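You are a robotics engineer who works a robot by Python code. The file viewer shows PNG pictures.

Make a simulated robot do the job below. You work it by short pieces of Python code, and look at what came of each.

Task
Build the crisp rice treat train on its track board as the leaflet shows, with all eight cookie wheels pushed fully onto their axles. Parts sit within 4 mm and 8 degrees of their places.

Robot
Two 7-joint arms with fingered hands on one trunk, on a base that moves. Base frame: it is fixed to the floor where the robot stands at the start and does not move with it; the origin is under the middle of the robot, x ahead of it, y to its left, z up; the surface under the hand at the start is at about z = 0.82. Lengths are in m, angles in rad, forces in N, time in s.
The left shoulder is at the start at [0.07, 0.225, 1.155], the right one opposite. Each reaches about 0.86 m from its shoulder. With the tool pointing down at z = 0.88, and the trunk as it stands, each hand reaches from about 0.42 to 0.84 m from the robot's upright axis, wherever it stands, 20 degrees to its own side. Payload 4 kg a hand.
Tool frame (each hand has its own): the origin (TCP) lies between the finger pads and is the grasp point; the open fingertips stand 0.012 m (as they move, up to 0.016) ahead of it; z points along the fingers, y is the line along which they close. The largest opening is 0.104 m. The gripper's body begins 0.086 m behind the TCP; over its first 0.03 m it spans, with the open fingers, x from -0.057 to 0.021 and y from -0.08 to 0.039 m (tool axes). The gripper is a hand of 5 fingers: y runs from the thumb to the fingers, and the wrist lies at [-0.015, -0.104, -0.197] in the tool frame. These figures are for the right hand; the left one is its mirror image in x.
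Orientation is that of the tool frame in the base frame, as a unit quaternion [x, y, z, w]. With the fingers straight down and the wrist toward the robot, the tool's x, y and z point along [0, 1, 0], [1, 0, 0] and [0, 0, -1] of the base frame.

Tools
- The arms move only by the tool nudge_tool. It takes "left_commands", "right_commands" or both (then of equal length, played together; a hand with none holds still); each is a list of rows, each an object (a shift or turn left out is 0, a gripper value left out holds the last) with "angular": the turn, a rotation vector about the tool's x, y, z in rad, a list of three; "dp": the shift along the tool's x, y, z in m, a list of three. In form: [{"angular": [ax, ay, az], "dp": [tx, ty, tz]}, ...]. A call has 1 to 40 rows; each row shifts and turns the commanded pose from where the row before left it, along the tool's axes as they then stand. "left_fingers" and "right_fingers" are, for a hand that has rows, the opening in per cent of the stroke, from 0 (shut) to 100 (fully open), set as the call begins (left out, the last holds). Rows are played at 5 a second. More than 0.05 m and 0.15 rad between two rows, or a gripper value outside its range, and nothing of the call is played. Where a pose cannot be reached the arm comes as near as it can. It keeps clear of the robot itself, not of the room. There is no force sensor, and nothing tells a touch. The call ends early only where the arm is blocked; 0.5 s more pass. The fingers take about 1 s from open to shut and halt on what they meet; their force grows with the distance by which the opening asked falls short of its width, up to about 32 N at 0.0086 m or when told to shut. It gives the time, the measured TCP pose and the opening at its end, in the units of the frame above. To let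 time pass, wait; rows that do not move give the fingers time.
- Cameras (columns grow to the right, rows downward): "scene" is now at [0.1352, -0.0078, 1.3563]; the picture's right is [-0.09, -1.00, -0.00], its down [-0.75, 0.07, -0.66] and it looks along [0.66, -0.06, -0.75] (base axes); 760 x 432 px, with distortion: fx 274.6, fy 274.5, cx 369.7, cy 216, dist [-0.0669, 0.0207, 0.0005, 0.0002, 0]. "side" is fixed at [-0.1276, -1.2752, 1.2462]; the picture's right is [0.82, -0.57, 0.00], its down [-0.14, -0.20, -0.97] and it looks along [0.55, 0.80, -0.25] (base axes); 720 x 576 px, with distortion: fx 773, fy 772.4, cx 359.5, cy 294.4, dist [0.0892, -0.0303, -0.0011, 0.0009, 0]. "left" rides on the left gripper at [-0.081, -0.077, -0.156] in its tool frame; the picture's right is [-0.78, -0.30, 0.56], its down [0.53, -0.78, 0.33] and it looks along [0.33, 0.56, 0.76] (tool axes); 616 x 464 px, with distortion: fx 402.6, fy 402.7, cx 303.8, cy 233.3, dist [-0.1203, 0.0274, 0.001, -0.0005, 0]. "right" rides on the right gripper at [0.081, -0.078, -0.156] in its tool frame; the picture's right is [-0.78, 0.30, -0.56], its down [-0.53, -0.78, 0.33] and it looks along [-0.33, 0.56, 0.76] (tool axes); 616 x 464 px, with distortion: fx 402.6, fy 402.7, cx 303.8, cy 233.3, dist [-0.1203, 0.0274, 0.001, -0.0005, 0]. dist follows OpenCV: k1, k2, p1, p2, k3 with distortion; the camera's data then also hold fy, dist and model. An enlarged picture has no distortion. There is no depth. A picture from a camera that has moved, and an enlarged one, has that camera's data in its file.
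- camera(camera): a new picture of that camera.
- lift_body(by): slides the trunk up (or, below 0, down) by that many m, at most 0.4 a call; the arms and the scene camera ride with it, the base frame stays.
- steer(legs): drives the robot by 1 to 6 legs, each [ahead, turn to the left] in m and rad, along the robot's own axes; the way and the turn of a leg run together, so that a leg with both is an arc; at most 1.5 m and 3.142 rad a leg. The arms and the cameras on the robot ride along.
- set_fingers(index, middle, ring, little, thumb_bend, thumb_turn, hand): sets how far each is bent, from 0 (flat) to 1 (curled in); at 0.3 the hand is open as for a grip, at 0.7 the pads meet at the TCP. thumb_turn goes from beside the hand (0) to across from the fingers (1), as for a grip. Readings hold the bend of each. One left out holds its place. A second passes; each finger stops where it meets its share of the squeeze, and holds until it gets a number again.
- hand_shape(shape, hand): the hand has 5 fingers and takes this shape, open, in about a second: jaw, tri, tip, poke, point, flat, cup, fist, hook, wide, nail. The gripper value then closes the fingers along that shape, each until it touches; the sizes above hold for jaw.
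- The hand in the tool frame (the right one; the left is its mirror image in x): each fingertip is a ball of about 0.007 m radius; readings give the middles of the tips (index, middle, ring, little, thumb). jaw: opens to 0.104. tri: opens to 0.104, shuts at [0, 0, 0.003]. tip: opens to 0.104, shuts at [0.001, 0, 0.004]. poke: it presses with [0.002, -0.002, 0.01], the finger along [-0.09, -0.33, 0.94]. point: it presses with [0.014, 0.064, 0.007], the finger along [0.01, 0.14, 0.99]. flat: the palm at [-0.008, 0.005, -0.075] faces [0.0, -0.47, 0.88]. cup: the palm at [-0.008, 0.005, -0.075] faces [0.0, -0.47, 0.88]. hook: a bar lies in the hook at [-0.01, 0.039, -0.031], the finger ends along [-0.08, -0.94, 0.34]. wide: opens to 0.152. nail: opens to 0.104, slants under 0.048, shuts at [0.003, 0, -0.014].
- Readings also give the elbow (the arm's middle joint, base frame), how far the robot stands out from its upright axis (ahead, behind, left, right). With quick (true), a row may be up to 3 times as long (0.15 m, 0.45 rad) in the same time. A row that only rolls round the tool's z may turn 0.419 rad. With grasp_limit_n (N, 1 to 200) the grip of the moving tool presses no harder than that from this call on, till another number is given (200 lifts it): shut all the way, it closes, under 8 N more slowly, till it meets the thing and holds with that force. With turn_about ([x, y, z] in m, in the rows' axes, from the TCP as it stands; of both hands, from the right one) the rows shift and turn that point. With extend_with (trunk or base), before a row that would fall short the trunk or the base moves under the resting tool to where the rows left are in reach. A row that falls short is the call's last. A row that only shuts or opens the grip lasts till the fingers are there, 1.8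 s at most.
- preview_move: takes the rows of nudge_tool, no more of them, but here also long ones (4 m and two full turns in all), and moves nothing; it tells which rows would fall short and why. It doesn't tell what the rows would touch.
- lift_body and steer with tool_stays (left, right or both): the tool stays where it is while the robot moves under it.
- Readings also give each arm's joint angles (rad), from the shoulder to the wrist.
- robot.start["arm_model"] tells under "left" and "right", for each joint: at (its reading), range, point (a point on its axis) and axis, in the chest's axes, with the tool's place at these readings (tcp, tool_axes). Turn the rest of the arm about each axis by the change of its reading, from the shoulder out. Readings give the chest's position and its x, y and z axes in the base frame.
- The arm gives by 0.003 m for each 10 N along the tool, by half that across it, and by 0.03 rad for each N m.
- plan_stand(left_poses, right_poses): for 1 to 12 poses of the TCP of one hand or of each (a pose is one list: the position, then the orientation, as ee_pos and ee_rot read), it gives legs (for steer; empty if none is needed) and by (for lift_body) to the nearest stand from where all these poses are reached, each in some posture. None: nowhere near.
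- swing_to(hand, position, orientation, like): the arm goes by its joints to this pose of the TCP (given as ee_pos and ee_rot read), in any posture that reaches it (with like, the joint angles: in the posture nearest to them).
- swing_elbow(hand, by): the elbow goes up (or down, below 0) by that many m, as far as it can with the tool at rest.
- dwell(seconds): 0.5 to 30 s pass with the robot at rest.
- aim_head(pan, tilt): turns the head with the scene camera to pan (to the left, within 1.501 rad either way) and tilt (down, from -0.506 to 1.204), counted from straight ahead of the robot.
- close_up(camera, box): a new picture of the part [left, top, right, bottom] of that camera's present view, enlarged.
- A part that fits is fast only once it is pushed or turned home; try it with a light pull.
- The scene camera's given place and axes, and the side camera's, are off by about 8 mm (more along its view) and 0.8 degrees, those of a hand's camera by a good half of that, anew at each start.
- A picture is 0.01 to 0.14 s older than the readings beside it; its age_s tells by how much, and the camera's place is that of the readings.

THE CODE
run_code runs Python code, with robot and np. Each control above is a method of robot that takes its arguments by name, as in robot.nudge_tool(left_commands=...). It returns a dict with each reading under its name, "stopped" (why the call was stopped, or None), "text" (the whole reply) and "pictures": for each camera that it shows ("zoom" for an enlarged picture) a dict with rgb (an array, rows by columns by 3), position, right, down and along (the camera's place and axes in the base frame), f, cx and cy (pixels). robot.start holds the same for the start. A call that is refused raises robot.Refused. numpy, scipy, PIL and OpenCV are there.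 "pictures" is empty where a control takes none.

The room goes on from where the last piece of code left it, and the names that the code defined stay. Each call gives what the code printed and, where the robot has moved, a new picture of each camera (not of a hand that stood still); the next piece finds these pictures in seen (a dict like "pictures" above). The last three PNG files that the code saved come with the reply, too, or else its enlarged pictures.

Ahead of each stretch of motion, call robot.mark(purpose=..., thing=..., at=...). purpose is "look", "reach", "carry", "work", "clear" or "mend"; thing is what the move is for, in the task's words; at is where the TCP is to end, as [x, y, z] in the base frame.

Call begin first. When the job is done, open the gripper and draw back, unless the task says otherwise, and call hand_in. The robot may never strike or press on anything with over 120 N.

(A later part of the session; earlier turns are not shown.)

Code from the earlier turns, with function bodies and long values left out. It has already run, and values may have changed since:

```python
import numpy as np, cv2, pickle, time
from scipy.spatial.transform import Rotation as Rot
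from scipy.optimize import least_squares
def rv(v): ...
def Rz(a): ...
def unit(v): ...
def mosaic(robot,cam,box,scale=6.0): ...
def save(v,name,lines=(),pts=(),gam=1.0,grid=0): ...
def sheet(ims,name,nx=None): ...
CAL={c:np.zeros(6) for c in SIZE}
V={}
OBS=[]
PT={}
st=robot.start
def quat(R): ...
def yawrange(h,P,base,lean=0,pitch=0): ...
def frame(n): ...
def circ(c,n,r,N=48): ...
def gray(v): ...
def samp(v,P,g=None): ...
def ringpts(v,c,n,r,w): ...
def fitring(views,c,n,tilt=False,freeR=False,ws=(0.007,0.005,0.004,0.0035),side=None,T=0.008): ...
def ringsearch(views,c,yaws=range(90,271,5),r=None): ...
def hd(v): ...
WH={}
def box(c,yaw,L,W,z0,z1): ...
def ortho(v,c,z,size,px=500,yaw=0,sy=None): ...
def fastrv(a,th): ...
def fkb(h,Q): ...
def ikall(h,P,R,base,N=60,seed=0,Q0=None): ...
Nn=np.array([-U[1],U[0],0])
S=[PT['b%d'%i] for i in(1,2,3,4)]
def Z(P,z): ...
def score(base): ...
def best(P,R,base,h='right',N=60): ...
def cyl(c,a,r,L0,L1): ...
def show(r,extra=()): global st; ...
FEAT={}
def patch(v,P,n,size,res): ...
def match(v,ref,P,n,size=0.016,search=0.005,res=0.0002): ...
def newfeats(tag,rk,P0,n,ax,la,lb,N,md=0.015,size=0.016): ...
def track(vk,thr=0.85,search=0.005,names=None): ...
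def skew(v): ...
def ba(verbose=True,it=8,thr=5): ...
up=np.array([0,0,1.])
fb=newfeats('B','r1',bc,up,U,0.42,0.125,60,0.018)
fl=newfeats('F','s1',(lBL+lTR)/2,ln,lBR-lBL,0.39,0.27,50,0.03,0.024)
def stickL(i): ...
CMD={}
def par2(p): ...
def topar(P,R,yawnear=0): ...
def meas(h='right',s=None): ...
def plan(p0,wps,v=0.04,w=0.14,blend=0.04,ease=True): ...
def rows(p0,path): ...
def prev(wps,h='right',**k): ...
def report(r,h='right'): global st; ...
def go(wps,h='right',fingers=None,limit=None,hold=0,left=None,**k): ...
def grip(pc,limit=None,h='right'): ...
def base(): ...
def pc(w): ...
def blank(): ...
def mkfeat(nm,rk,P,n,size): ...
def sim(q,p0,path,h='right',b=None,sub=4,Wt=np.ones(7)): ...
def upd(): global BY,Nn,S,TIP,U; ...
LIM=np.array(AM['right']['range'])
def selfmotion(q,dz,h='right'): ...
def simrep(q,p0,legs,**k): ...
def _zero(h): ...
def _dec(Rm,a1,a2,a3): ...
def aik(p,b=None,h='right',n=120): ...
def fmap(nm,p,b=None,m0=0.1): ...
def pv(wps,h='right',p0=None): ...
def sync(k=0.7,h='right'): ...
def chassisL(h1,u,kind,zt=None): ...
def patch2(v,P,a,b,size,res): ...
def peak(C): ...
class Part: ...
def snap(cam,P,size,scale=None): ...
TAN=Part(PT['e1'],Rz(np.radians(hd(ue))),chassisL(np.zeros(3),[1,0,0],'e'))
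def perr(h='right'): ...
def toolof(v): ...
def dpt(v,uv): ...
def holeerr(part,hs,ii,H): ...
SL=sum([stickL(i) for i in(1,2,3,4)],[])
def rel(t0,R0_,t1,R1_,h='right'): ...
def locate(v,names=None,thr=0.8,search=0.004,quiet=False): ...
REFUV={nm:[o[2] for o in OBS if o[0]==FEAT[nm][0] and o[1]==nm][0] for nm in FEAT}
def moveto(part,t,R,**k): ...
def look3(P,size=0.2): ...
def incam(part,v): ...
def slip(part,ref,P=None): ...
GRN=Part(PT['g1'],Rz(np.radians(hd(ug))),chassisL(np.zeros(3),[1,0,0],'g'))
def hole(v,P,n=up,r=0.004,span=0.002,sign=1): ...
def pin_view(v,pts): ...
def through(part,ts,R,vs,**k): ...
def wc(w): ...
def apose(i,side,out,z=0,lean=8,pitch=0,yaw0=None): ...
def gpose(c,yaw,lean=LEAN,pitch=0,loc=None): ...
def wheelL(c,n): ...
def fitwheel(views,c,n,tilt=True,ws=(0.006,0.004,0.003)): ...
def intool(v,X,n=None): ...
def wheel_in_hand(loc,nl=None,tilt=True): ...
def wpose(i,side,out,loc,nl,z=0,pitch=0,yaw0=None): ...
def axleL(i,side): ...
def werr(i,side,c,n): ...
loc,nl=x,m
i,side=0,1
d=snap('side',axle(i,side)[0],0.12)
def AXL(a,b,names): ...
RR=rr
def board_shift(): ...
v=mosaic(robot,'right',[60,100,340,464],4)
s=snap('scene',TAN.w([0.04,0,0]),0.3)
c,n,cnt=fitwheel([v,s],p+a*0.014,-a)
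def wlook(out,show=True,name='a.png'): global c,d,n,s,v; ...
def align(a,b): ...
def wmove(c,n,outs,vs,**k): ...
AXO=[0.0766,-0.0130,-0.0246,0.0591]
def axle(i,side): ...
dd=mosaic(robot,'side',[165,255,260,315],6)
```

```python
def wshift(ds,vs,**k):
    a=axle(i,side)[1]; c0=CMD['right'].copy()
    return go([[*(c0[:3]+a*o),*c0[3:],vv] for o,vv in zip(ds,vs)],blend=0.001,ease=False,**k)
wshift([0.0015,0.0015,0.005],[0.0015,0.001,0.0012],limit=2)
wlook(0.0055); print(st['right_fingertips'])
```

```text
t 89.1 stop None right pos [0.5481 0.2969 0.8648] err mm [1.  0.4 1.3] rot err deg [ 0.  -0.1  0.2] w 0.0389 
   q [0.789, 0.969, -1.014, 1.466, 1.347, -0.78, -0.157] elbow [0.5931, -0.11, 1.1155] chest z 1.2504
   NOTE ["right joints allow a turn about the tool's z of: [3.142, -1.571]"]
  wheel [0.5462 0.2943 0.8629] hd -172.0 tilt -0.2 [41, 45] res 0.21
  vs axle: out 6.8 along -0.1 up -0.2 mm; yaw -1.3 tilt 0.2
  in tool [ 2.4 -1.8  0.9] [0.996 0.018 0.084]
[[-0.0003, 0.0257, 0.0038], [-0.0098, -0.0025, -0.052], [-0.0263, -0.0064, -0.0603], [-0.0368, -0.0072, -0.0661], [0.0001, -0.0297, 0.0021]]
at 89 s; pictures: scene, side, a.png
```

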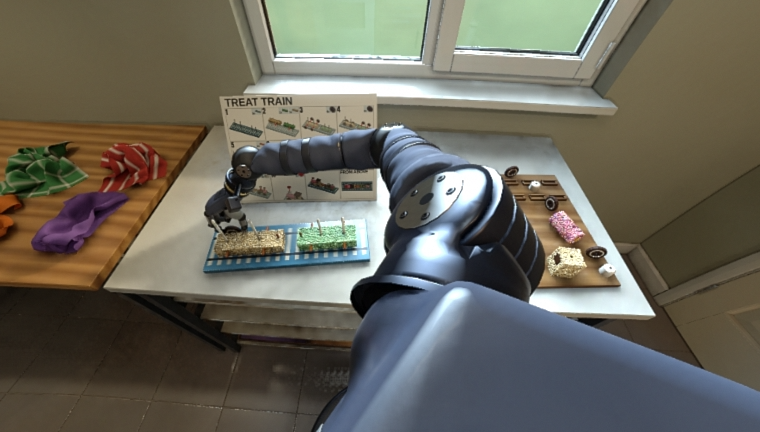

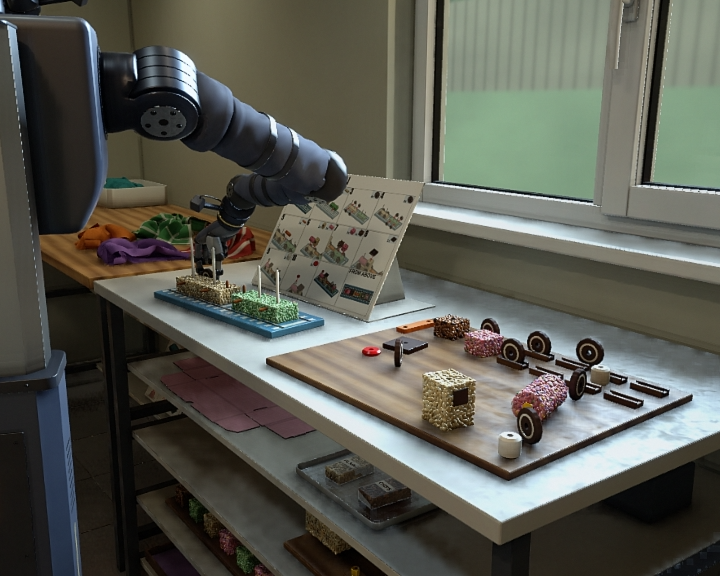

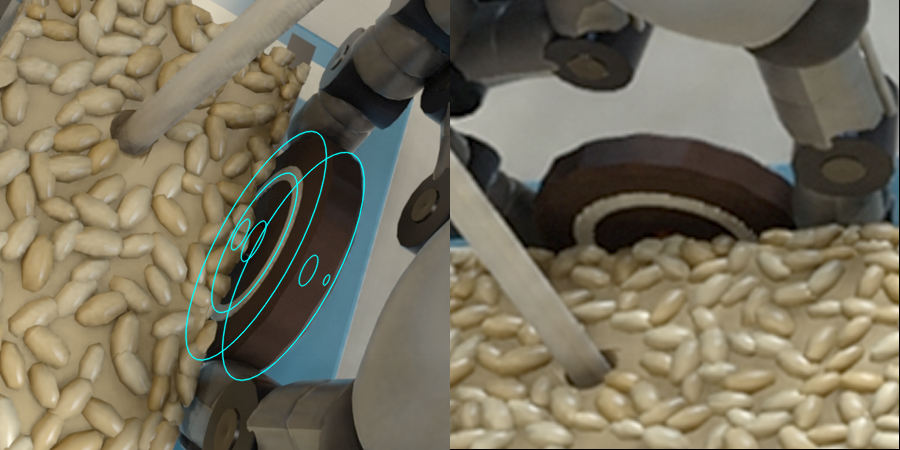

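```python
def chassis_update(part,views):
    t0=part.t.copy(); part.track(views,flat=True,searches=(0.003,0.001)); 
def side_chassis(): return mosaic(robot,'side',[170,262,302,325],6)
grip(pc(0.051),12)
wshift([0.0125],[0.005])
grip(pc(0.022))
wlook(0.0065,name='b.png'); print(st['right_fingertips'])
```

```text
t 90.4 stop None right pos [0.5481 0.2969 0.8649] err mm [1.  0.4 1.4] rot err deg [ 0.  -0.1  0.1] w 0.0509 
   q [0.789, 0.969, -1.014, 1.466, 1.347, -0.78, -0.157] elbow [0.5931, -0.11, 1.1155] chest z 1.2505
   NOTE ["right joints allow a turn about the tool's z of: [3.142, -1.571]"]
   tips [[-0.0001, 0.0323, 0.0043], [-0.0086, -0.0042, -0.0481], [-0.0244, -0.0072, -0.0562], [-0.0352, -0.007, -0.0625], [0.0, -0.0341, 0.0028]] bend [0.5, 0.93, 0.95, 0.97, 0.51, 1.0]
t 91.8 stop None right pos [0.561  0.2971 0.8639] err mm [ 1.6 -1.4  0.4] rot err deg [0.  0.1 0.1] w 0.0509 
   q [0.796, 0.963, -1.004, 1.422, 1.386, -0.787, -0.215] elbow [0.5961, -0.1037, 1.1135] chest z 1.2505
   NOTE ["right joints allow a turn about the tool's z of: [3.142, -1.396]"]
t 92.8 stop None right pos [0.561  0.297  0.8638] err mm [ 1.6 -1.5  0.3] rot err deg [ 0.   0.1 -0. ] w 0.0234 
   q [0.796, 0.963, -1.004, 1.424, 1.386, -0.787, -0.213] elbow [0.5961, -0.1037, 1.1135] chest z 1.2505
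   NOTE ["right joints allow a turn about the tool's z of: [3.142, -1.396]"]
   tips [[0.0008, 0.016, 0.0048], [-0.0094, -0.0031, -0.047], [-0.0249, -0.0065, -0.0544], [-0.0352, -0.007, -0.0625], [-0.0002, -0.0189, 0.0033]] bend [0.62, 0.93, 0.95, 0.96, 0.62, 1.0]
  wheel [0.5464 0.295  0.8606] hd -172.3 tilt 0.0 [31, 37] res 0.23
  vs axle: out 7.1 along -0.7 up -2.5 mm; yaw -1.5 tilt -0.0
  in tool [14.5 -0.8  4.1] [0.996 0.022 0.082]
[[0.0008, 0.016, 0.0048], [-0.0094, -0.0031, -0.047], [-0.0249, -0.0065, -0.0544], [-0.0352, -0.007, -0.0625], [-0.0002, -0.0189, 0.0033]]
at 93 s; pictures: scene, right, side, b.png
```

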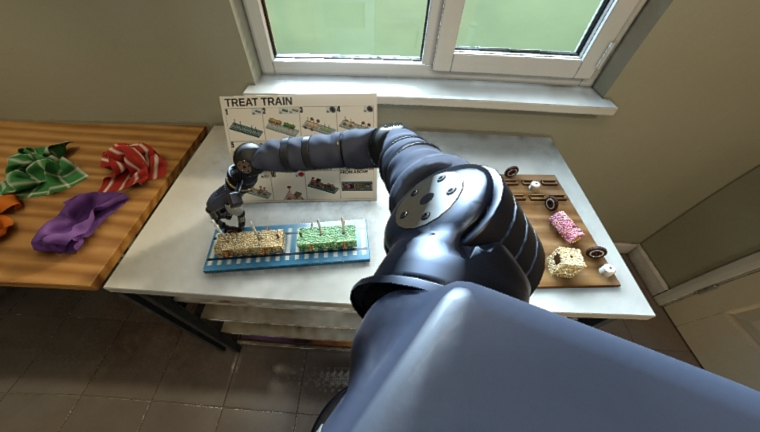

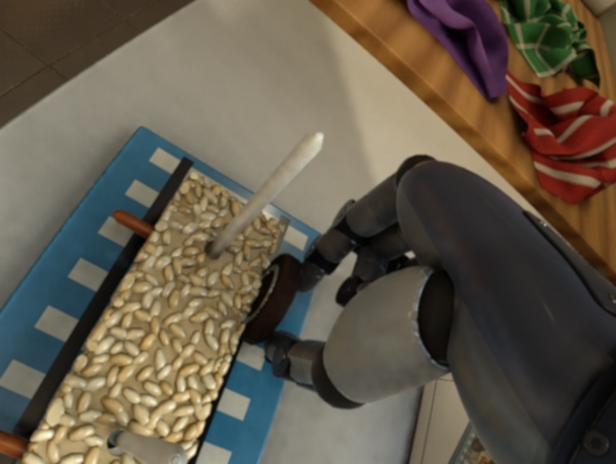

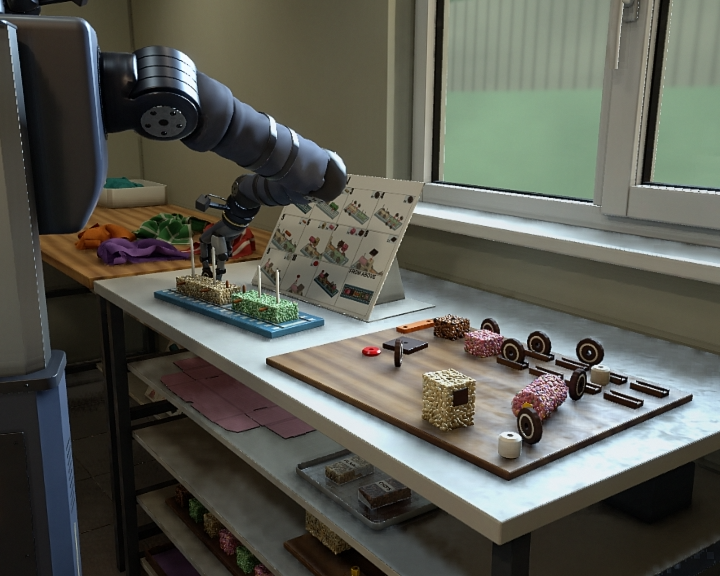

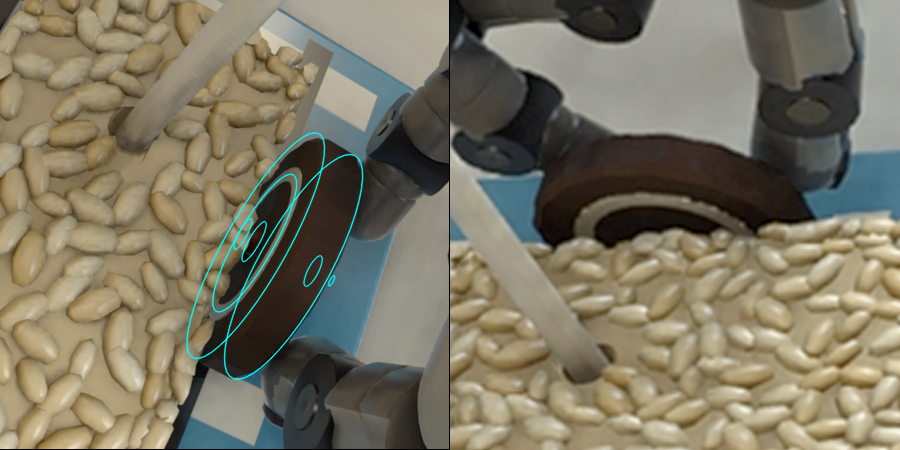

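```python
wshift([-0.0095],[0.0016])
dd=side_chassis(); s=snap('scene',TAN.w([0.04,0,0]),0.26); locate(s,quiet=True); chassis_update(TAN,[s,dd]); print('chassis across at stick1 %.1f'%((TAN.w([0.082,0,0])-S[0])@Nn*1e3))
wlook(0.004,name='b.png'); print(st['right_fingertips']); board_shift()
```

```text
t 94.5 stop None right pos [0.5535 0.2979 0.8629] err mm [ 3.5  0.9 -0.6] rot err deg [ 0.1  0.1 -0. ] w 0.0224 
   q [0.817, 0.974, -1.044, 1.45, 1.374, -0.77, -0.173] elbow [0.5956, -0.1055, 1.1172] chest z 1.2488
   NOTE ["right joints allow a turn about the tool's z of: [3.142, -1.396]"]
  track 30 med err mm 0.09 t [0.5271 0.2135 0.8678] ypr [99.25 -0.18 -0.56]
chassis across at stick1 0.2
  wheel [0.5432 0.2953 0.8608] hd -169.9 tilt -1.1 [36, 33] res 0.43
  vs axle: out 4.0 along -1.5 up -2.3 mm; yaw 0.9 tilt 1.1
  in tool [10.5 -1.1  2.9] [ 0.995 -0.022  0.099]
[[-0.0008, 0.0195, 0.0044], [-0.0094, -0.0031, -0.047], [-0.0249, -0.0065, -0.0544], [-0.0352, -0.007, -0.0625], [-0.0012, -0.0186, 0.0032]]
  board shift mm [0.1 0.2 0. ] 13
at 95 s; pictures: scene, right, side, b.png
```

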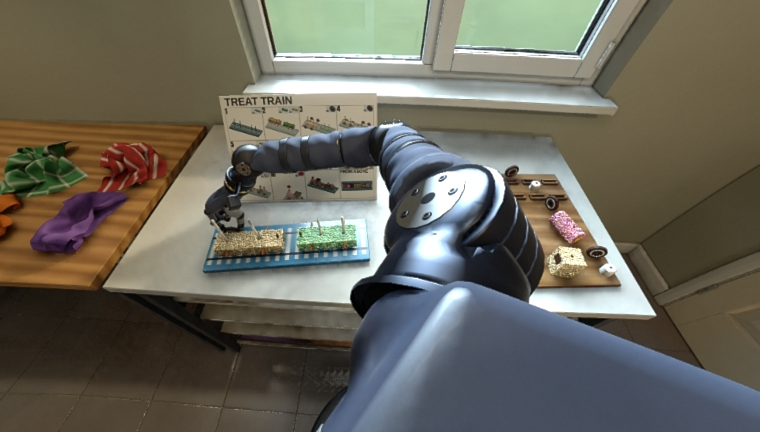

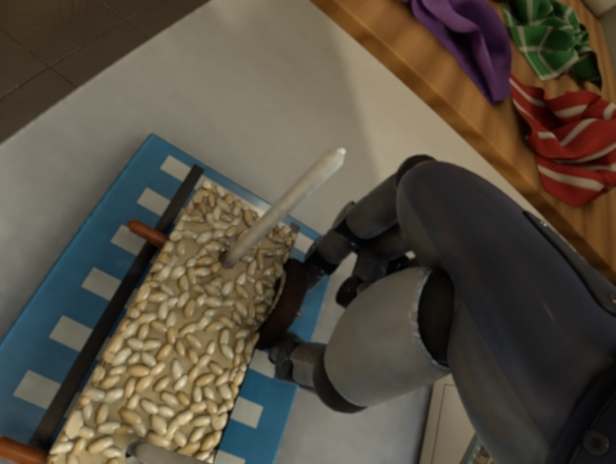

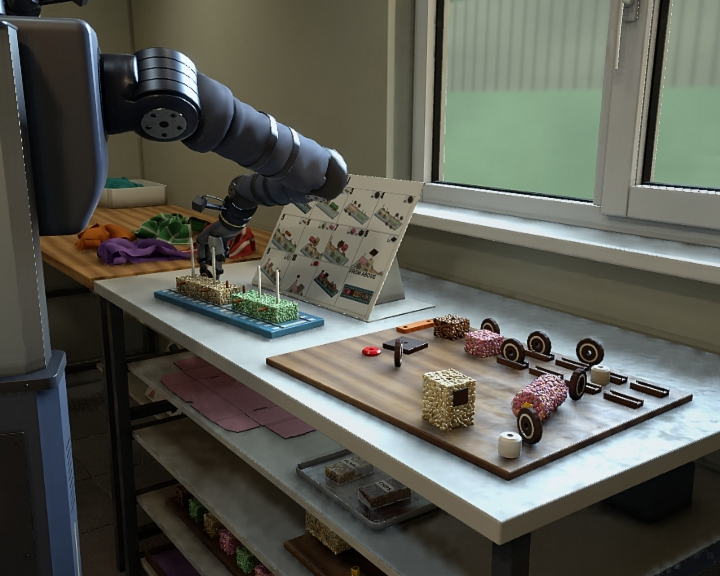

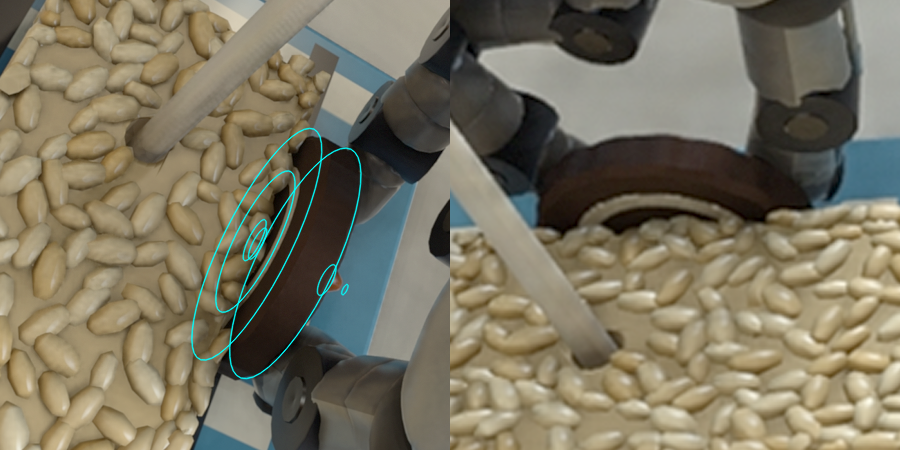

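```python
p,a=axle(i,side); d=snap('side',p+a*0.004,0.08); v6=snap('right',p+a*0.004,0.06,6)
cc=p+a*0.0042
L=[circ(cc+a*0.0036,a,0.0223),circ(cc-a*0.0036,a,0.0223),circ(cc-a*0.004,a,RR)]
sheet([save(d.around(cc,0.07,700),None,lines=L,gam=0.5),save(v6.around(cc,0.06,700),None,gam=0.5,lines=axleL(i,side))],'a.png')
```

```text
at 95 s; pictures: a.png
```

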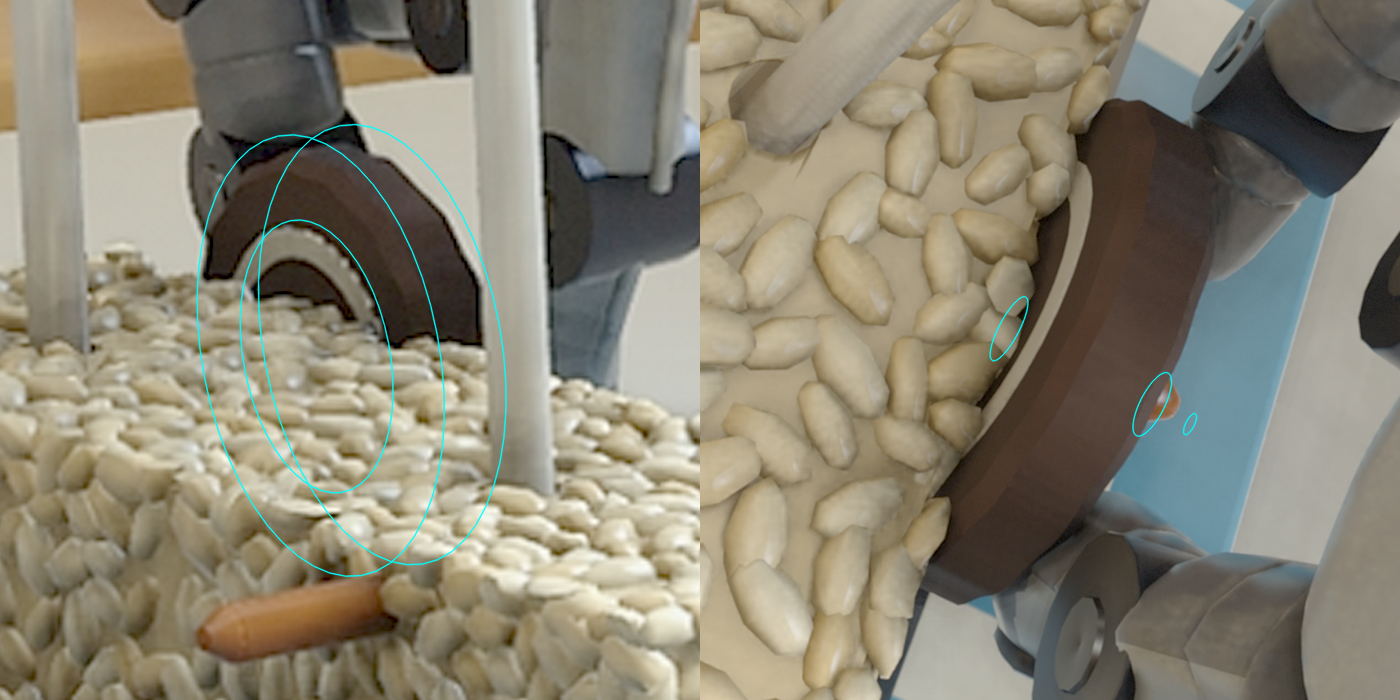

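```python
wshift([-0.003,-0.003],[0.0012,0.001]); print(st['right_fingertips'])
wlook(0.004,show=False); board_shift()
wshift([0.007],[0.003]); grip(pc(0.052))
wlook(0.004,show=False); x,m=intool(v,c,n)
wshift([-(x[0]-0.0028)],[0.003])
grip(0,2)
wlook(0.004,name='a.png')
wshift([0.003],[0.001])
wlook(0.005,name='b.png')
```

```text
t 95.7 stop None right pos [0.5522 0.2962 0.8629] err mm [ 5.1 -0.3 -0.6] rot err deg [ 0.   0.1 -0. ] w 0.0231 
   q [0.815, 0.976, -1.044, 1.461, 1.365, -0.771, -0.161] elbow [0.5955, -0.1051, 1.1204] chest z 1.2488
   NOTE ["right joints allow a turn about the tool's z of: [3.142, -1.396]"]
[[-0.0005, 0.0181, 0.0038], [-0.0094, -0.0031, -0.047], [-0.0249, -0.0065, -0.0544], [-0.0352, -0.007, -0.0625], [-0.0012, -0.0186, 0.0032]]
  wheel [0.5431 0.2952 0.8607] hd -169.5 tilt 0.2 [29, 36] res 0.31
  vs axle: out 3.9 along -1.4 up -2.4 mm; yaw 1.2 tilt -0.2
  in tool [10.2 -1.   3.7] [ 0.996 -0.029  0.079]
  board shift mm [-0.7  0.   0. ] 13
t 96.8 stop None right pos [0.5555 0.2962 0.8651] err mm [ 1.5 -1.5  1.6] rot err deg [0.1 0.1 0.1] w 0.0212 
   q [0.815, 0.976, -1.04, 1.447, 1.382, -0.771, -0.183] elbow [0.5955, -0.1051, 1.1204] chest z 1.2488
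   NOTE ["right joints allow a turn about the tool's z of: [3.142, -1.396]"]
t 97.7 stop None right pos [0.5555 0.2965 0.8653] err mm [ 1.5 -1.2  1.8] rot err deg [0.  0.1 0.1] w 0.0523 
   q [0.815, 0.974, -1.04, 1.445, 1.382, -0.773, -0.183] elbow [0.5961, -0.1057, 1.1168] chest z 1.2488
   NOTE ["right joints allow a turn about the tool's z of: [3.142, -1.396]"]
   tips [[-0.0001, 0.033, 0.0046], [-0.0094, -0.0031, -0.047], [-0.0249, -0.0065, -0.0544], [-0.0352, -0.007, -0.0625], [0.0004, -0.0337, 0.0022]] bend [0.5, 0.93, 0.95, 0.96, 0.5, 1.0]
  wheel [0.5432 0.2951 0.8601] hd -170.0 tilt 0.3 [33, 34] res 0.32
  vs axle: out 4.0 along -1.3 up -2.9 mm; yaw 0.7 tilt -0.3
  in tool [13.4 -0.6  4.6] [ 0.997 -0.02   0.077]
t 98.8 stop None right pos [0.5446 0.2956 0.8639] err mm [ 1.1 -0.3  0.4] rot err deg [ 0.  -0.1 -0. ] w 0.0522 
   q [0.81, 0.977, -1.045, 1.48, 1.347, -0.77, -0.136] elbow [0.5944, -0.1099, 1.1165] chest z 1.2488
   NOTE ["right joints allow a turn about the tool's z of: [3.142, -1.571]"]
t 100.0 stop None right pos [0.5444 0.2958 0.8642] err mm [ 0.9 -0.1  0.7] rot err deg [ 0.1 -0.   0.1] w 0.0386 
   q [0.81, 0.976, -1.045, 1.48, 1.347, -0.77, -0.136] elbow [0.596, -0.1088, 1.1169] chest z 1.2488
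   NOTE ["right joints allow a turn about the tool's z of: [3.142, -1.571]"]
   tips [[0.0006, 0.0266, 0.004], [-0.0087, -0.0036, -0.0503], [-0.0248, -0.0073, -0.0583], [-0.0361, -0.0081, -0.0641], [0.0001, -0.0292, 0.003]] bend [0.54, 0.94, 0.96, 0.97, 0.55, 1.0]
  wheel [0.5437 0.2952 0.8606] hd -170.3 tilt -2.7 [27, 34] res 0.33
  vs axle: out 4.4 along -1.4 up -2.4 mm; yaw 0.4 tilt 2.7
  in tool [ 2.8 -0.9  3.2] [ 0.992 -0.015  0.128]
t 101.0 stop None right pos [0.5478 0.2971 0.8641] err mm [1.4 0.7 0.6] rot err deg [ 0.1  0.1 -0. ] w 0.0404 
   q [0.81, 0.976, -1.044, 1.471, 1.356, -0.77, -0.147] elbow [0.5946, -0.1079, 1.1178] chest z 1.2488
   NOTE ["right joints allow a turn about the tool's z of: [3.142, -1.571]"]
  wheel [0.5453 0.2953 0.8603] hd -171.5 tilt -0.7 [30, 37] res 0.26
  vs axle: out 6.0 along -1.1 up -2.8 mm; yaw -0.8 tilt 0.7
  in tool [ 3.3 -1.1  3.3] [0.996 0.006 0.094]
at 101 s; pictures: scene, right, side, a.png, b.png
```

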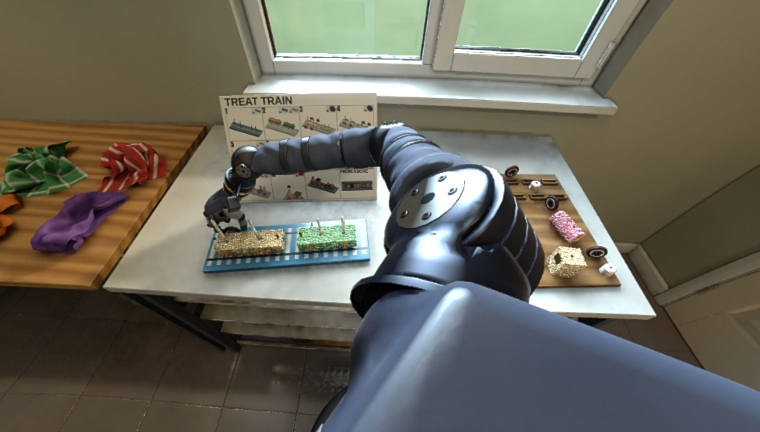

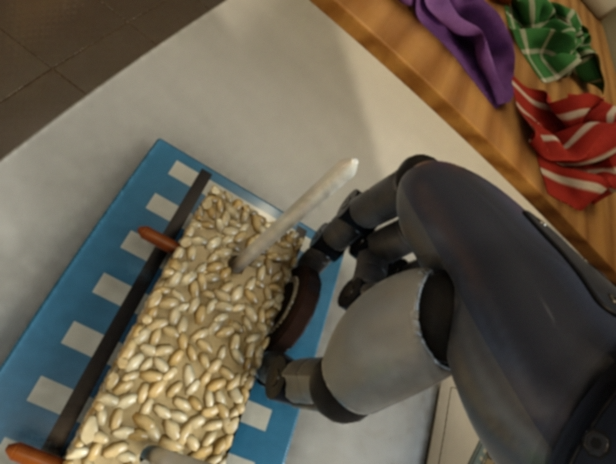

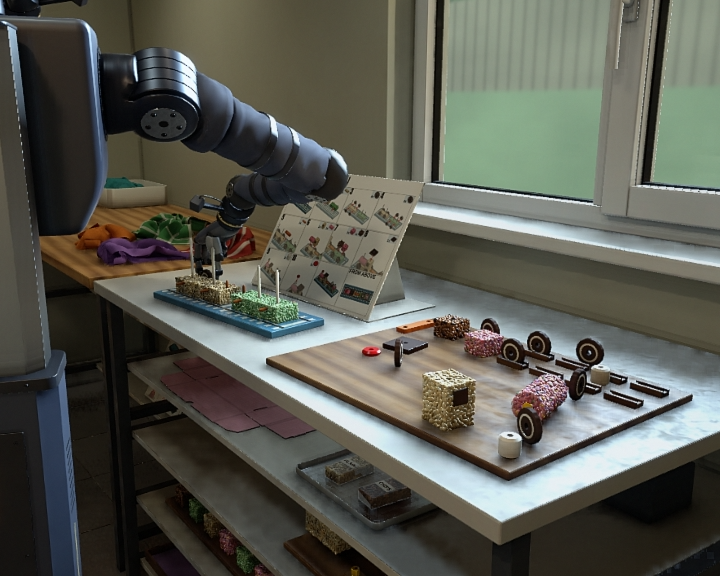

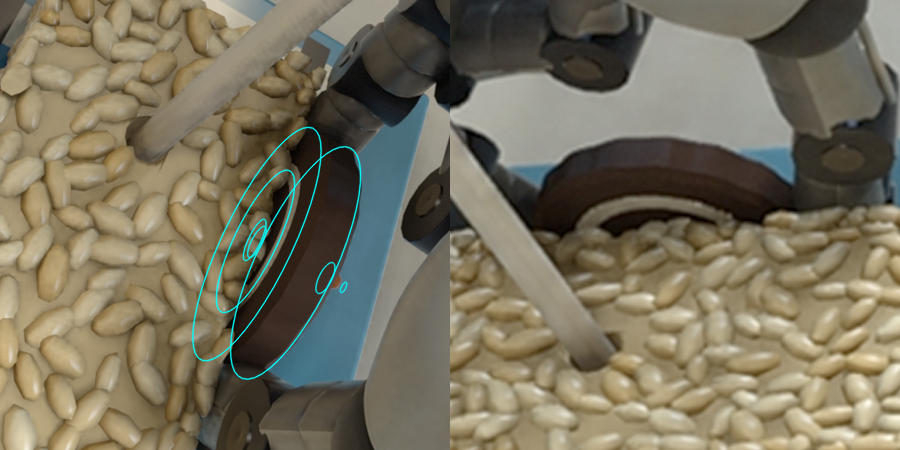

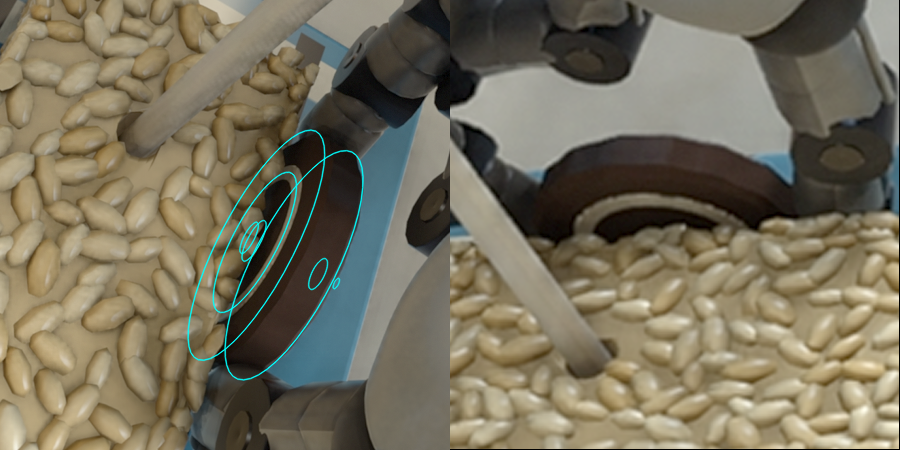

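```python
import copy
def clone(v):
    w=copy.copy(v); p,R=v.pose(); c=CAL[v.cam]; w.d=-c; w.pos0=p; w.R0=R; return w
V['r1b']=clone(V['r1']); V['d1b']=clone(V['d1'])
for nm in fb: FEAT[nm]=('r1b',)+FEAT[nm][1:]
D1UV={o[1]:o[2] for o in OBS if o[0]=='d1' and o[1] in fb}
BPTS=fb+['b1','b2','b3','b4','t1','t2','t3','t4','bFL','bFR','bNL','bNR']; BTOT=np.zeros(3)
def board_update(apply=True):
    global SL
    d=mosaic(robot,'side',[152,278,325,340],6); s=mosaic(robot,'scene',[200,130,380,275],6); locate(s,fl,quiet=True); A=[];E=[];Wt=[]
    for nm in fb:
        for vv,rk,uv in((d,'d1b',D1UV.get(nm)),(s,'r1b',REFUV[nm])):
            if uv is None: continue
            P=V[rk].onz(uv,PT[nm][2]); m=match(vv,V[rk],P,up,0.016,0.005)
            if m and m[1]>0.88: A.append(P); E.append(m[0]-P)
    A=np.array(A); E=np.array(E); c0=(S[0]+S[3])/2
    o=least_squares(lambda x:((x[:2]+x[2]*np.c_[-(A-c0)[:,1],(A-c0)[:,0]]-E[:,:2])/2e-4).ravel(),np.zeros(3),x_scale=1e-3,loss='cauchy'); x=o.x
    R=Rz(x[2]); T=lambda P:c0+R@(P-c0)+[x[0],x[1],0]; print('  board moved: stick1',np.round((T(S[0])-S[0])*1e3,1),'stick4',np.round((T(S[3])-S[3])*1e3,1),len(A))
    if apply and max(np.linalg.norm(T(S[k])-S[k]) for k in(0,3))>0.0004:
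        for nm in BPTS: PT[nm]=T(PT[nm])
        for k in('r1b','d1b'): V[k].pos0=T(V[k].pos0); V[k].R0=R@V[k].R0
        for part in(TAN,GRN): part.t=T(part.t); part.R=R@part.R
        upd(); SL=sum([stickL(k) for k in(1,2,3,4)],[])
    return d,s
d,s=board_update(); dd=side_chassis(); chassis_update(TAN,[s,dd]); chassis_update(GRN,[s,dd]); holeerr(TAN,(0,0.082),(1,0),0)
e=wlook(0.006,show=False)
wshift([-(e[0]-0.0032)],[0.001],limit=8)
e=wlook(0.004); print(st['right_fingertips'])
```

```text
board moved: stick1 [-1.3 -0.1  0. ] stick4 [-0.3  0.1  0. ] 33
  track 29 med err mm 0.05 t [0.5262 0.2136 0.8678] ypr [99.43 -0.18 -0.56]
  track 21 med err mm 0.12 t [0.5516 0.06   0.868 ] ypr [-80.88   0.58  -0.6 ]
   stick 2 top along 1.2 across 0.5 above tip -78.9
   stick 2 top along 1.2 across 0.5 above tip -78.9
   stick 1 top along 1.2 across 0.3 above tip -86.3
   stick 1 top along 1.2 across 0.3 above tip -86.3
  wheel [0.5439 0.2949 0.8609] hd -171.5 tilt -0.7 [32, 38] res 0.19
  vs axle: out 5.7 along -0.8 up -2.2 mm; yaw -0.9 tilt 0.7
  in tool [ 3.6 -1.4  2.8] [0.996 0.007 0.093]
t 102.0 stop None right pos [0.5468 0.2955 0.8646] err mm [ 2.9 -0.5  1.1] rot err deg [-0.1 -0.2  0.1] w 0.0398 
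   q [0.808, 0.977, -1.044, 1.48, 1.349, -0.77, -0.14] elbow [0.5969, -0.1095, 1.1202] chest z 1.2488
   NOTE ["right joints allow a turn about the tool's z of: [3.142, -1.571]"]
  wheel [0.5426 0.2944 0.8614] hd -169.0 tilt -1.1 [29, 37] res 0.32
  vs axle: out 4.4 along -0.5 up -1.7 mm; yaw 1.6 tilt 1.1
  in tool [ 3.5 -1.   2.5] [ 0.994 -0.036  0.101]
[[0.0011, 0.0264, 0.0041], [-0.0087, -0.0033, -0.0568], [-0.0252, -0.0052, -0.0639], [-0.0368, -0.0049, -0.0686], [-0.0009, -0.0281, 0.0032]]
at 102 s; pictures: scene, side, a.png
```

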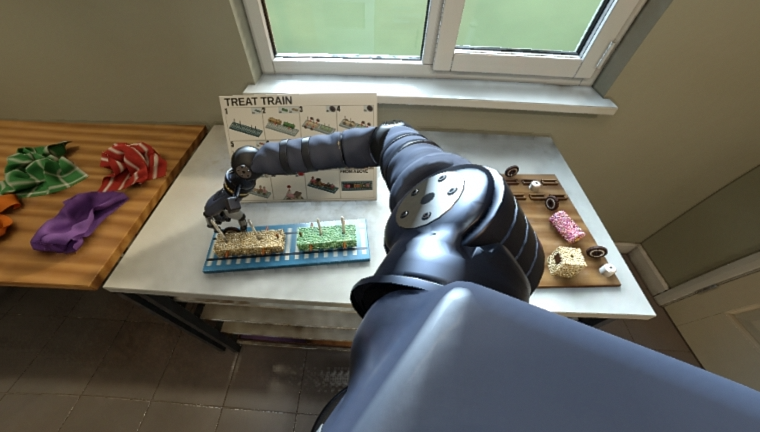

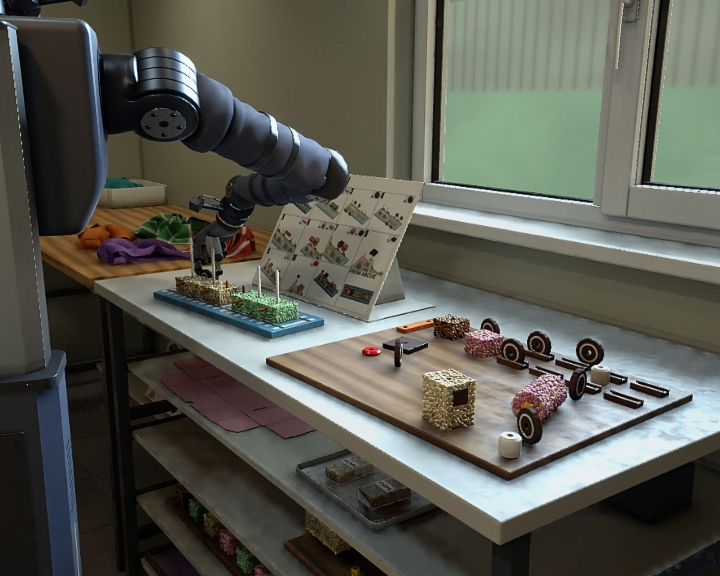

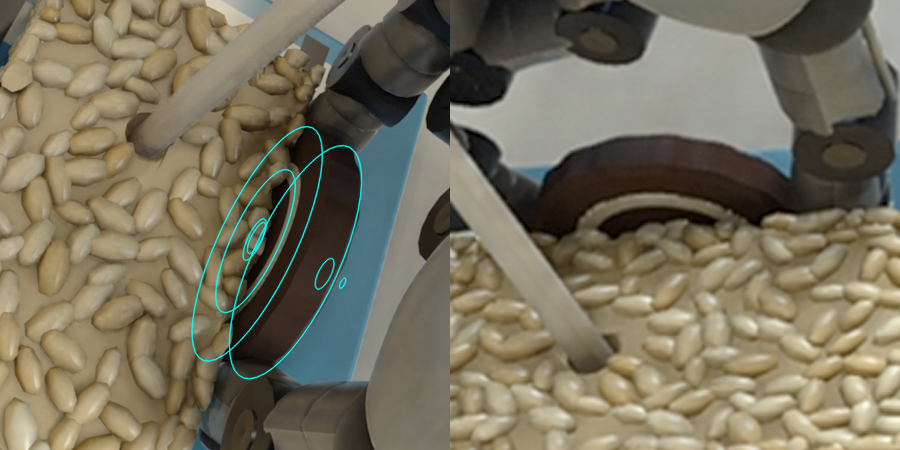

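```python
def report(r,h='right'):
    global st
    st=r; P,R=meas(h); Pc,Rc=par2(CMD[h]); q=np.array(r[h+'_joint angles']); M=np.minimum(q-LIM[:,0],LIM[:,1]-q)
    print('t%.1f'%r['clock'],r['stopped'] or '',P,'err',np.round((P-Pc)*1000,1),'rot %.1f'%np.degrees(Rot.from_matrix(R@Rc.T).magnitude()),'w',r[h+'_width'],'q',np.round(q,1),'m%.2f'%M.min())
    extra=[l for l in r['text'].split('\n') if not any(l.startswith(x) for x in('clock','left_','right_','trunk travel','robot x','stands out','chest','head pan','at ','right joints allow'))]
    if extra: print('   NOTE',extra)
def grip(pc_,limit=None,h='right'):
    kw={h+'_commands':[{'dp':[0,0,0]}],h+'_fingers':float(pc_)}
    if limit: kw['grasp_limit_n']=limit
    r=robot.nudge_tool(**kw); report(r,h); return r
def okpath(wps,**k):
    path=plan(CMD['right'],wps,**k); stp=max(1,int(np.ceil(len(path)/40))); path=path[::-1][::stp][::-1]
    t=robot.preview_move(right_commands=rows(CMD['right'],path))['text']
    if 'every row' not in t: print('PREVIEW',len(path),t[:330]); return False
    return True
def safego(wps,fingers=None,limit=None,**k):
    assert okpath(wps,**k),'not in reach'
    r=go(wps,fingers=fingers,limit=limit,**k); assert not r['stopped'] and perr()<0.0045,'stopped or off'
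WL=np.array([0.0024,-0.001,0.0028])
def still(w):
    d=snap('side',WH[w][0],0.06); V0=V['d0']; n=WH[w][1]; P=WH[w][0]
    if (d.pose()[0]-P)@n<0: P=P-n*0.008; n=-n
    dirn=unit(d.pose()[0]-P); m=match(d,V0,P,dirn,0.05,0.008,0.0003); print('  still?',w,None if m is None else (np.round((m[0]-P)*1e3,1),round(float(m[1]),2)))
    return m is not None and m[1]>0.7 and np.linalg.norm(m[0]-P)<0.0015
def leave():
    a=axle(i,side)[1]; c0=CMD['right'].copy()
    return [[*(c0[:3]+a*0.004+[0,0,0.012]),*c0[3:],0.008],[*(c0[:3]+a*0.012+[0,0,0.04]),*c0[3:],0.02],[*Z(c0[:3]+a*0.025,0.975),*c0[3:],0.04]]
def pinch(w):
    global loc,nl,vg
    v,c,n,x,m,cnt=wheel_in_hand(WL,tilt=False); assert cnt>25
    e=x-WL; assert np.abs(e).max()<0.005
    if abs(e[0])>0.0008 or abs(e[2])>0.0018:
        P,R=par2(CMD['right']); go([[*(P+R@e),*CMD['right'][3:]]])
    grip(0,10); vg,c,n,loc,nl,cnt=wheel_in_hand(WL); save(vg.around(c,0.08,400),'a.png',lines=wheelL(c,n),gam=0.7)
    assert cnt>25 and 0.035<st['right_width']<0.045
robot.mark(purpose='clear',thing='cookie wheel 1',at=leave()[-1][:3])
grip(pc(0.057))
w='W2'; still(w); W=wc(w); g=gpose(W,hd(WH[w][1])-90); print(g)
robot.mark(purpose='reach',thing='cookie wheel 2',at=g[:3])
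safego(leave()+[[0.635,0.0,0.975,80,4,0],[*g[:2],0.96,*g[3:]],[*g[:2],0.89,*g[3:],0.03],[*g,0.012]],v=0.045,blend=0.03)
pinch(w)
d,s=board_update(); p,a=axle(0,1); dw=snap('side',p,0.07)
c,n,cnt=fitwheel([s,dw],p+a*0.0043-[0,0,0.0015],-a,tilt=False); werr(0,1,c,n)
```

```text
t103.5  [0.5469 0.2956 0.8646] err [ 3.  -0.4  1.1] rot 0.2 w 0.0562 q [ 0.8  1.  -1.   1.5  1.3 -0.8 -0.1] m1.03
  still? W2 (array([ 0., -0.,  0.]), 0.97)
[np.float64(0.5962458193305998), np.float64(-0.3381651235262266), np.float64(0.8575929319695752), np.float64(46.102201452422804), 4, 0]
t110.3  [ 0.5972 -0.3384  0.858 ] err [ 1.  -0.2  0.4] rot 0.4 w 0.0562 q [-0.7  0.   1.6  1.8  1.3 -1.5 -0.9] m0.42
  wheel [ 0.5938 -0.3371  0.8551] hd 136.4 tilt 0.2 [69] res 0.53
  in tool mm [ 2.7 -1.9  2.5] axis [ 0.998 -0.001  0.07 ]
t111.8  [ 0.5962 -0.3376  0.8584] err [-0.   0.6  0.8] rot 0.4 w 0.0396 q [-0.7  0.   1.6  1.8  1.3 -1.5 -0.9] m0.42
  wheel [ 0.5937 -0.3367  0.8557] hd 136.9 tilt -0.2 [63] res 0.25
  in tool mm [ 3.1 -1.8  2.5] axis [ 0.997 -0.011  0.075]
  board moved: stick1 [0.  0.1 0. ] stick4 [0.1 0.1 0. ] 14
  wheel [0.5484 0.3008 0.852 ] hd -168.7 tilt 0.0 [36, 3] res 0.13
  vs axle: out 11.2 along -5.8 up -11.1 mm; yaw 1.8 tilt -0.0
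at 112 s; pictures: scene, right, side, a.png
```

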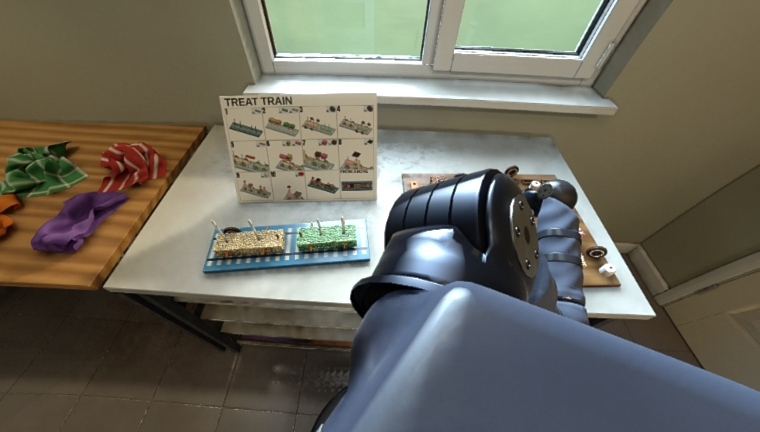

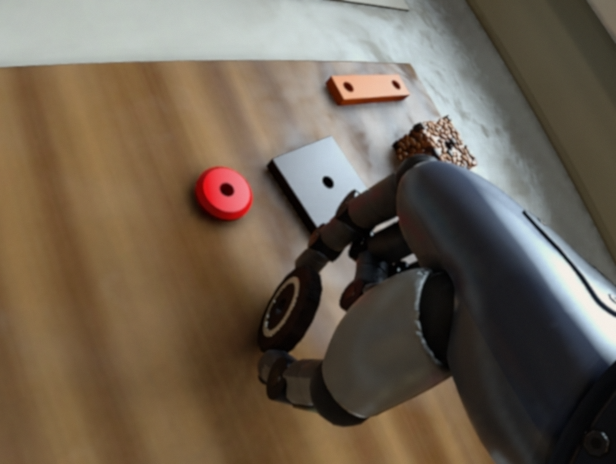

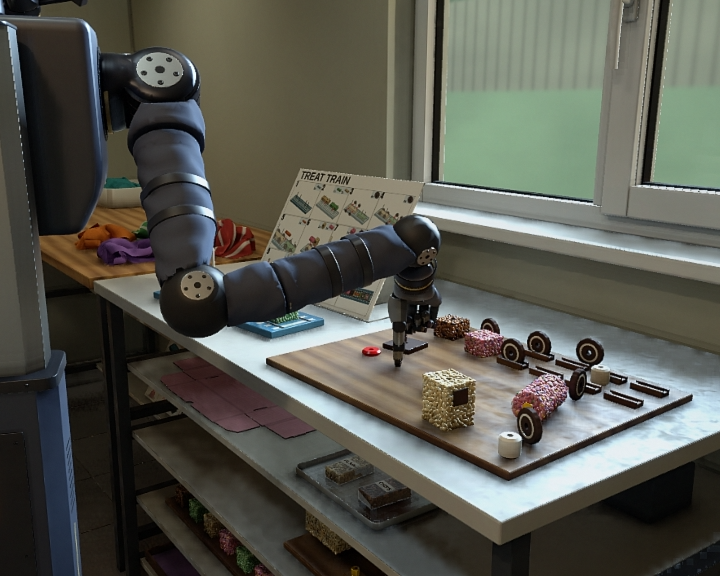

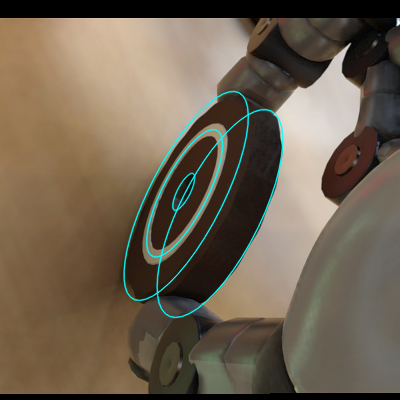

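```python
def carry(name,via,yaw0=None,pitch=0):
    hov=wpose(i,side,0.027,loc,nl,0,pitch,yaw0); hi=wpose(i,side,0.042,loc,nl,0.105,pitch,yaw0); c0=CMD['right'].copy()
    robot.mark(purpose='carry',thing=name,at=hov[:3])
    safego([[*c0[:2],0.885,*c0[3:],0.012],[*c0[:2],0.96,*c0[3:],0.035]]+via+[hi,[*wpose(i,side,0.032,loc,nl,0.02,pitch,yaw0),0.025],[*hov,0.01]],v=0.045,blend=0.04)
def mount(name):
    v_,c_,n_,x,m,cnt=wheel_in_hand(loc,nl); assert cnt>25 and np.linalg.norm(x-loc)<0.0025
    e=wlook(0.027); assert abs(e[1])<0.004 and abs(e[2])<0.004 and e[0]>0.0235
    robot.mark(purpose='work',thing=name,at=(CMD['right'][:3]-axle(i,side)[1]*0.023).tolist())
    wmove(c,n,[0.0235,0.012],[0.003,0.003])
    e=wlook(0.012); assert abs(e[0]-0.012)<0.0018 and abs(e[1])<0.002 and abs(e[2])<0.0025
    wmove(c,-axle(i,side)[1],[0.003],[0.002])
    part=[TAN,TAN,GRN,GRN][i]; s_=snap('scene',part.w([0.03,0,0]),0.26); locate(s_,quiet=True); chassis_update(part,[s_,side_chassis()])
    return wlook(0.0042)
i,side=1,1
carry('cookie wheel 2',[[0.64,-0.05,0.975,85,4,0]])
mount('cookie wheel 2')
p,a=axle(0,1); dw=snap('side',p,0.07); c0_,n0_,cnt=fitwheel([s,dw],p+a*0.0043-[0,0,0.0015],-a,tilt=False); werr(0,1,c0_,n0_)
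```

```text
t116.9  [0.5833 0.2117 0.8643] err [ 0.7  0.1 -1.1] rot 0.4 w 0.0384 q [ 0.2  0.8 -0.   1.6  1.1 -1.2 -0.4] m0.80
  wheel [0.5802 0.2101 0.8607] hd -170.6 tilt 0.1 [71] res 0.15
  in tool mm [ 3.1 -1.8  3.2] axis [ 0.997 -0.011  0.077]
  wheel [0.5805 0.2097 0.8607] hd -170.7 tilt 0.2 [67, 68] res 0.20
  vs axle: out 28.0 along -0.3 up -2.3 mm; yaw -0.2 tilt -0.2
  in tool [ 3.  -1.8  3.3] [ 0.997 -0.011  0.077]
t118.4  [0.5676 0.2091 0.8673] err [ 0.8  0.4 -0.4] rot 0.6 w 0.0383 q [ 0.1  0.7 -0.   1.7  1.1 -1.2 -0.4] m0.80
  wheel [0.5649 0.2072 0.8638] hd -170.6 tilt -0.4 [58, 50] res 0.16
  vs axle: out 12.1 along -0.4 up 0.8 mm; yaw -0.1 tilt 0.4
  in tool [ 2.9 -1.7  3.5] [ 0.996 -0.013  0.087]
t119.8  [0.5591 0.2054 0.8669] err [ 1.2 -1.4 -0. ] rot 0.5 w 0.0383 q [ 0.1  0.7 -0.   1.7  1.1 -1.2 -0.4] m0.79
  track 22 med err mm 0.08 t [0.5259 0.2137 0.8678] ypr [97.65 -0.18 -0.56]
  wheel [0.5567 0.2051 0.8635] hd -172.4 tilt -1.9 [19, 34] res 0.28
  vs axle: out 4.4 along -0.2 up 0.5 mm; yaw -0.1 tilt 1.9
  in tool [ 2.7 -1.6  3. ] [0.993 0.018 0.113]
  wheel [0.545  0.2947 0.8606] hd -170.3 tilt 0.0 [35, 34] res 0.21
  vs axle: out 4.6 along -1.0 up -2.5 mm; yaw 2.0 tilt -0.0
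at 120 s; pictures: scene, right, side, a.png
```

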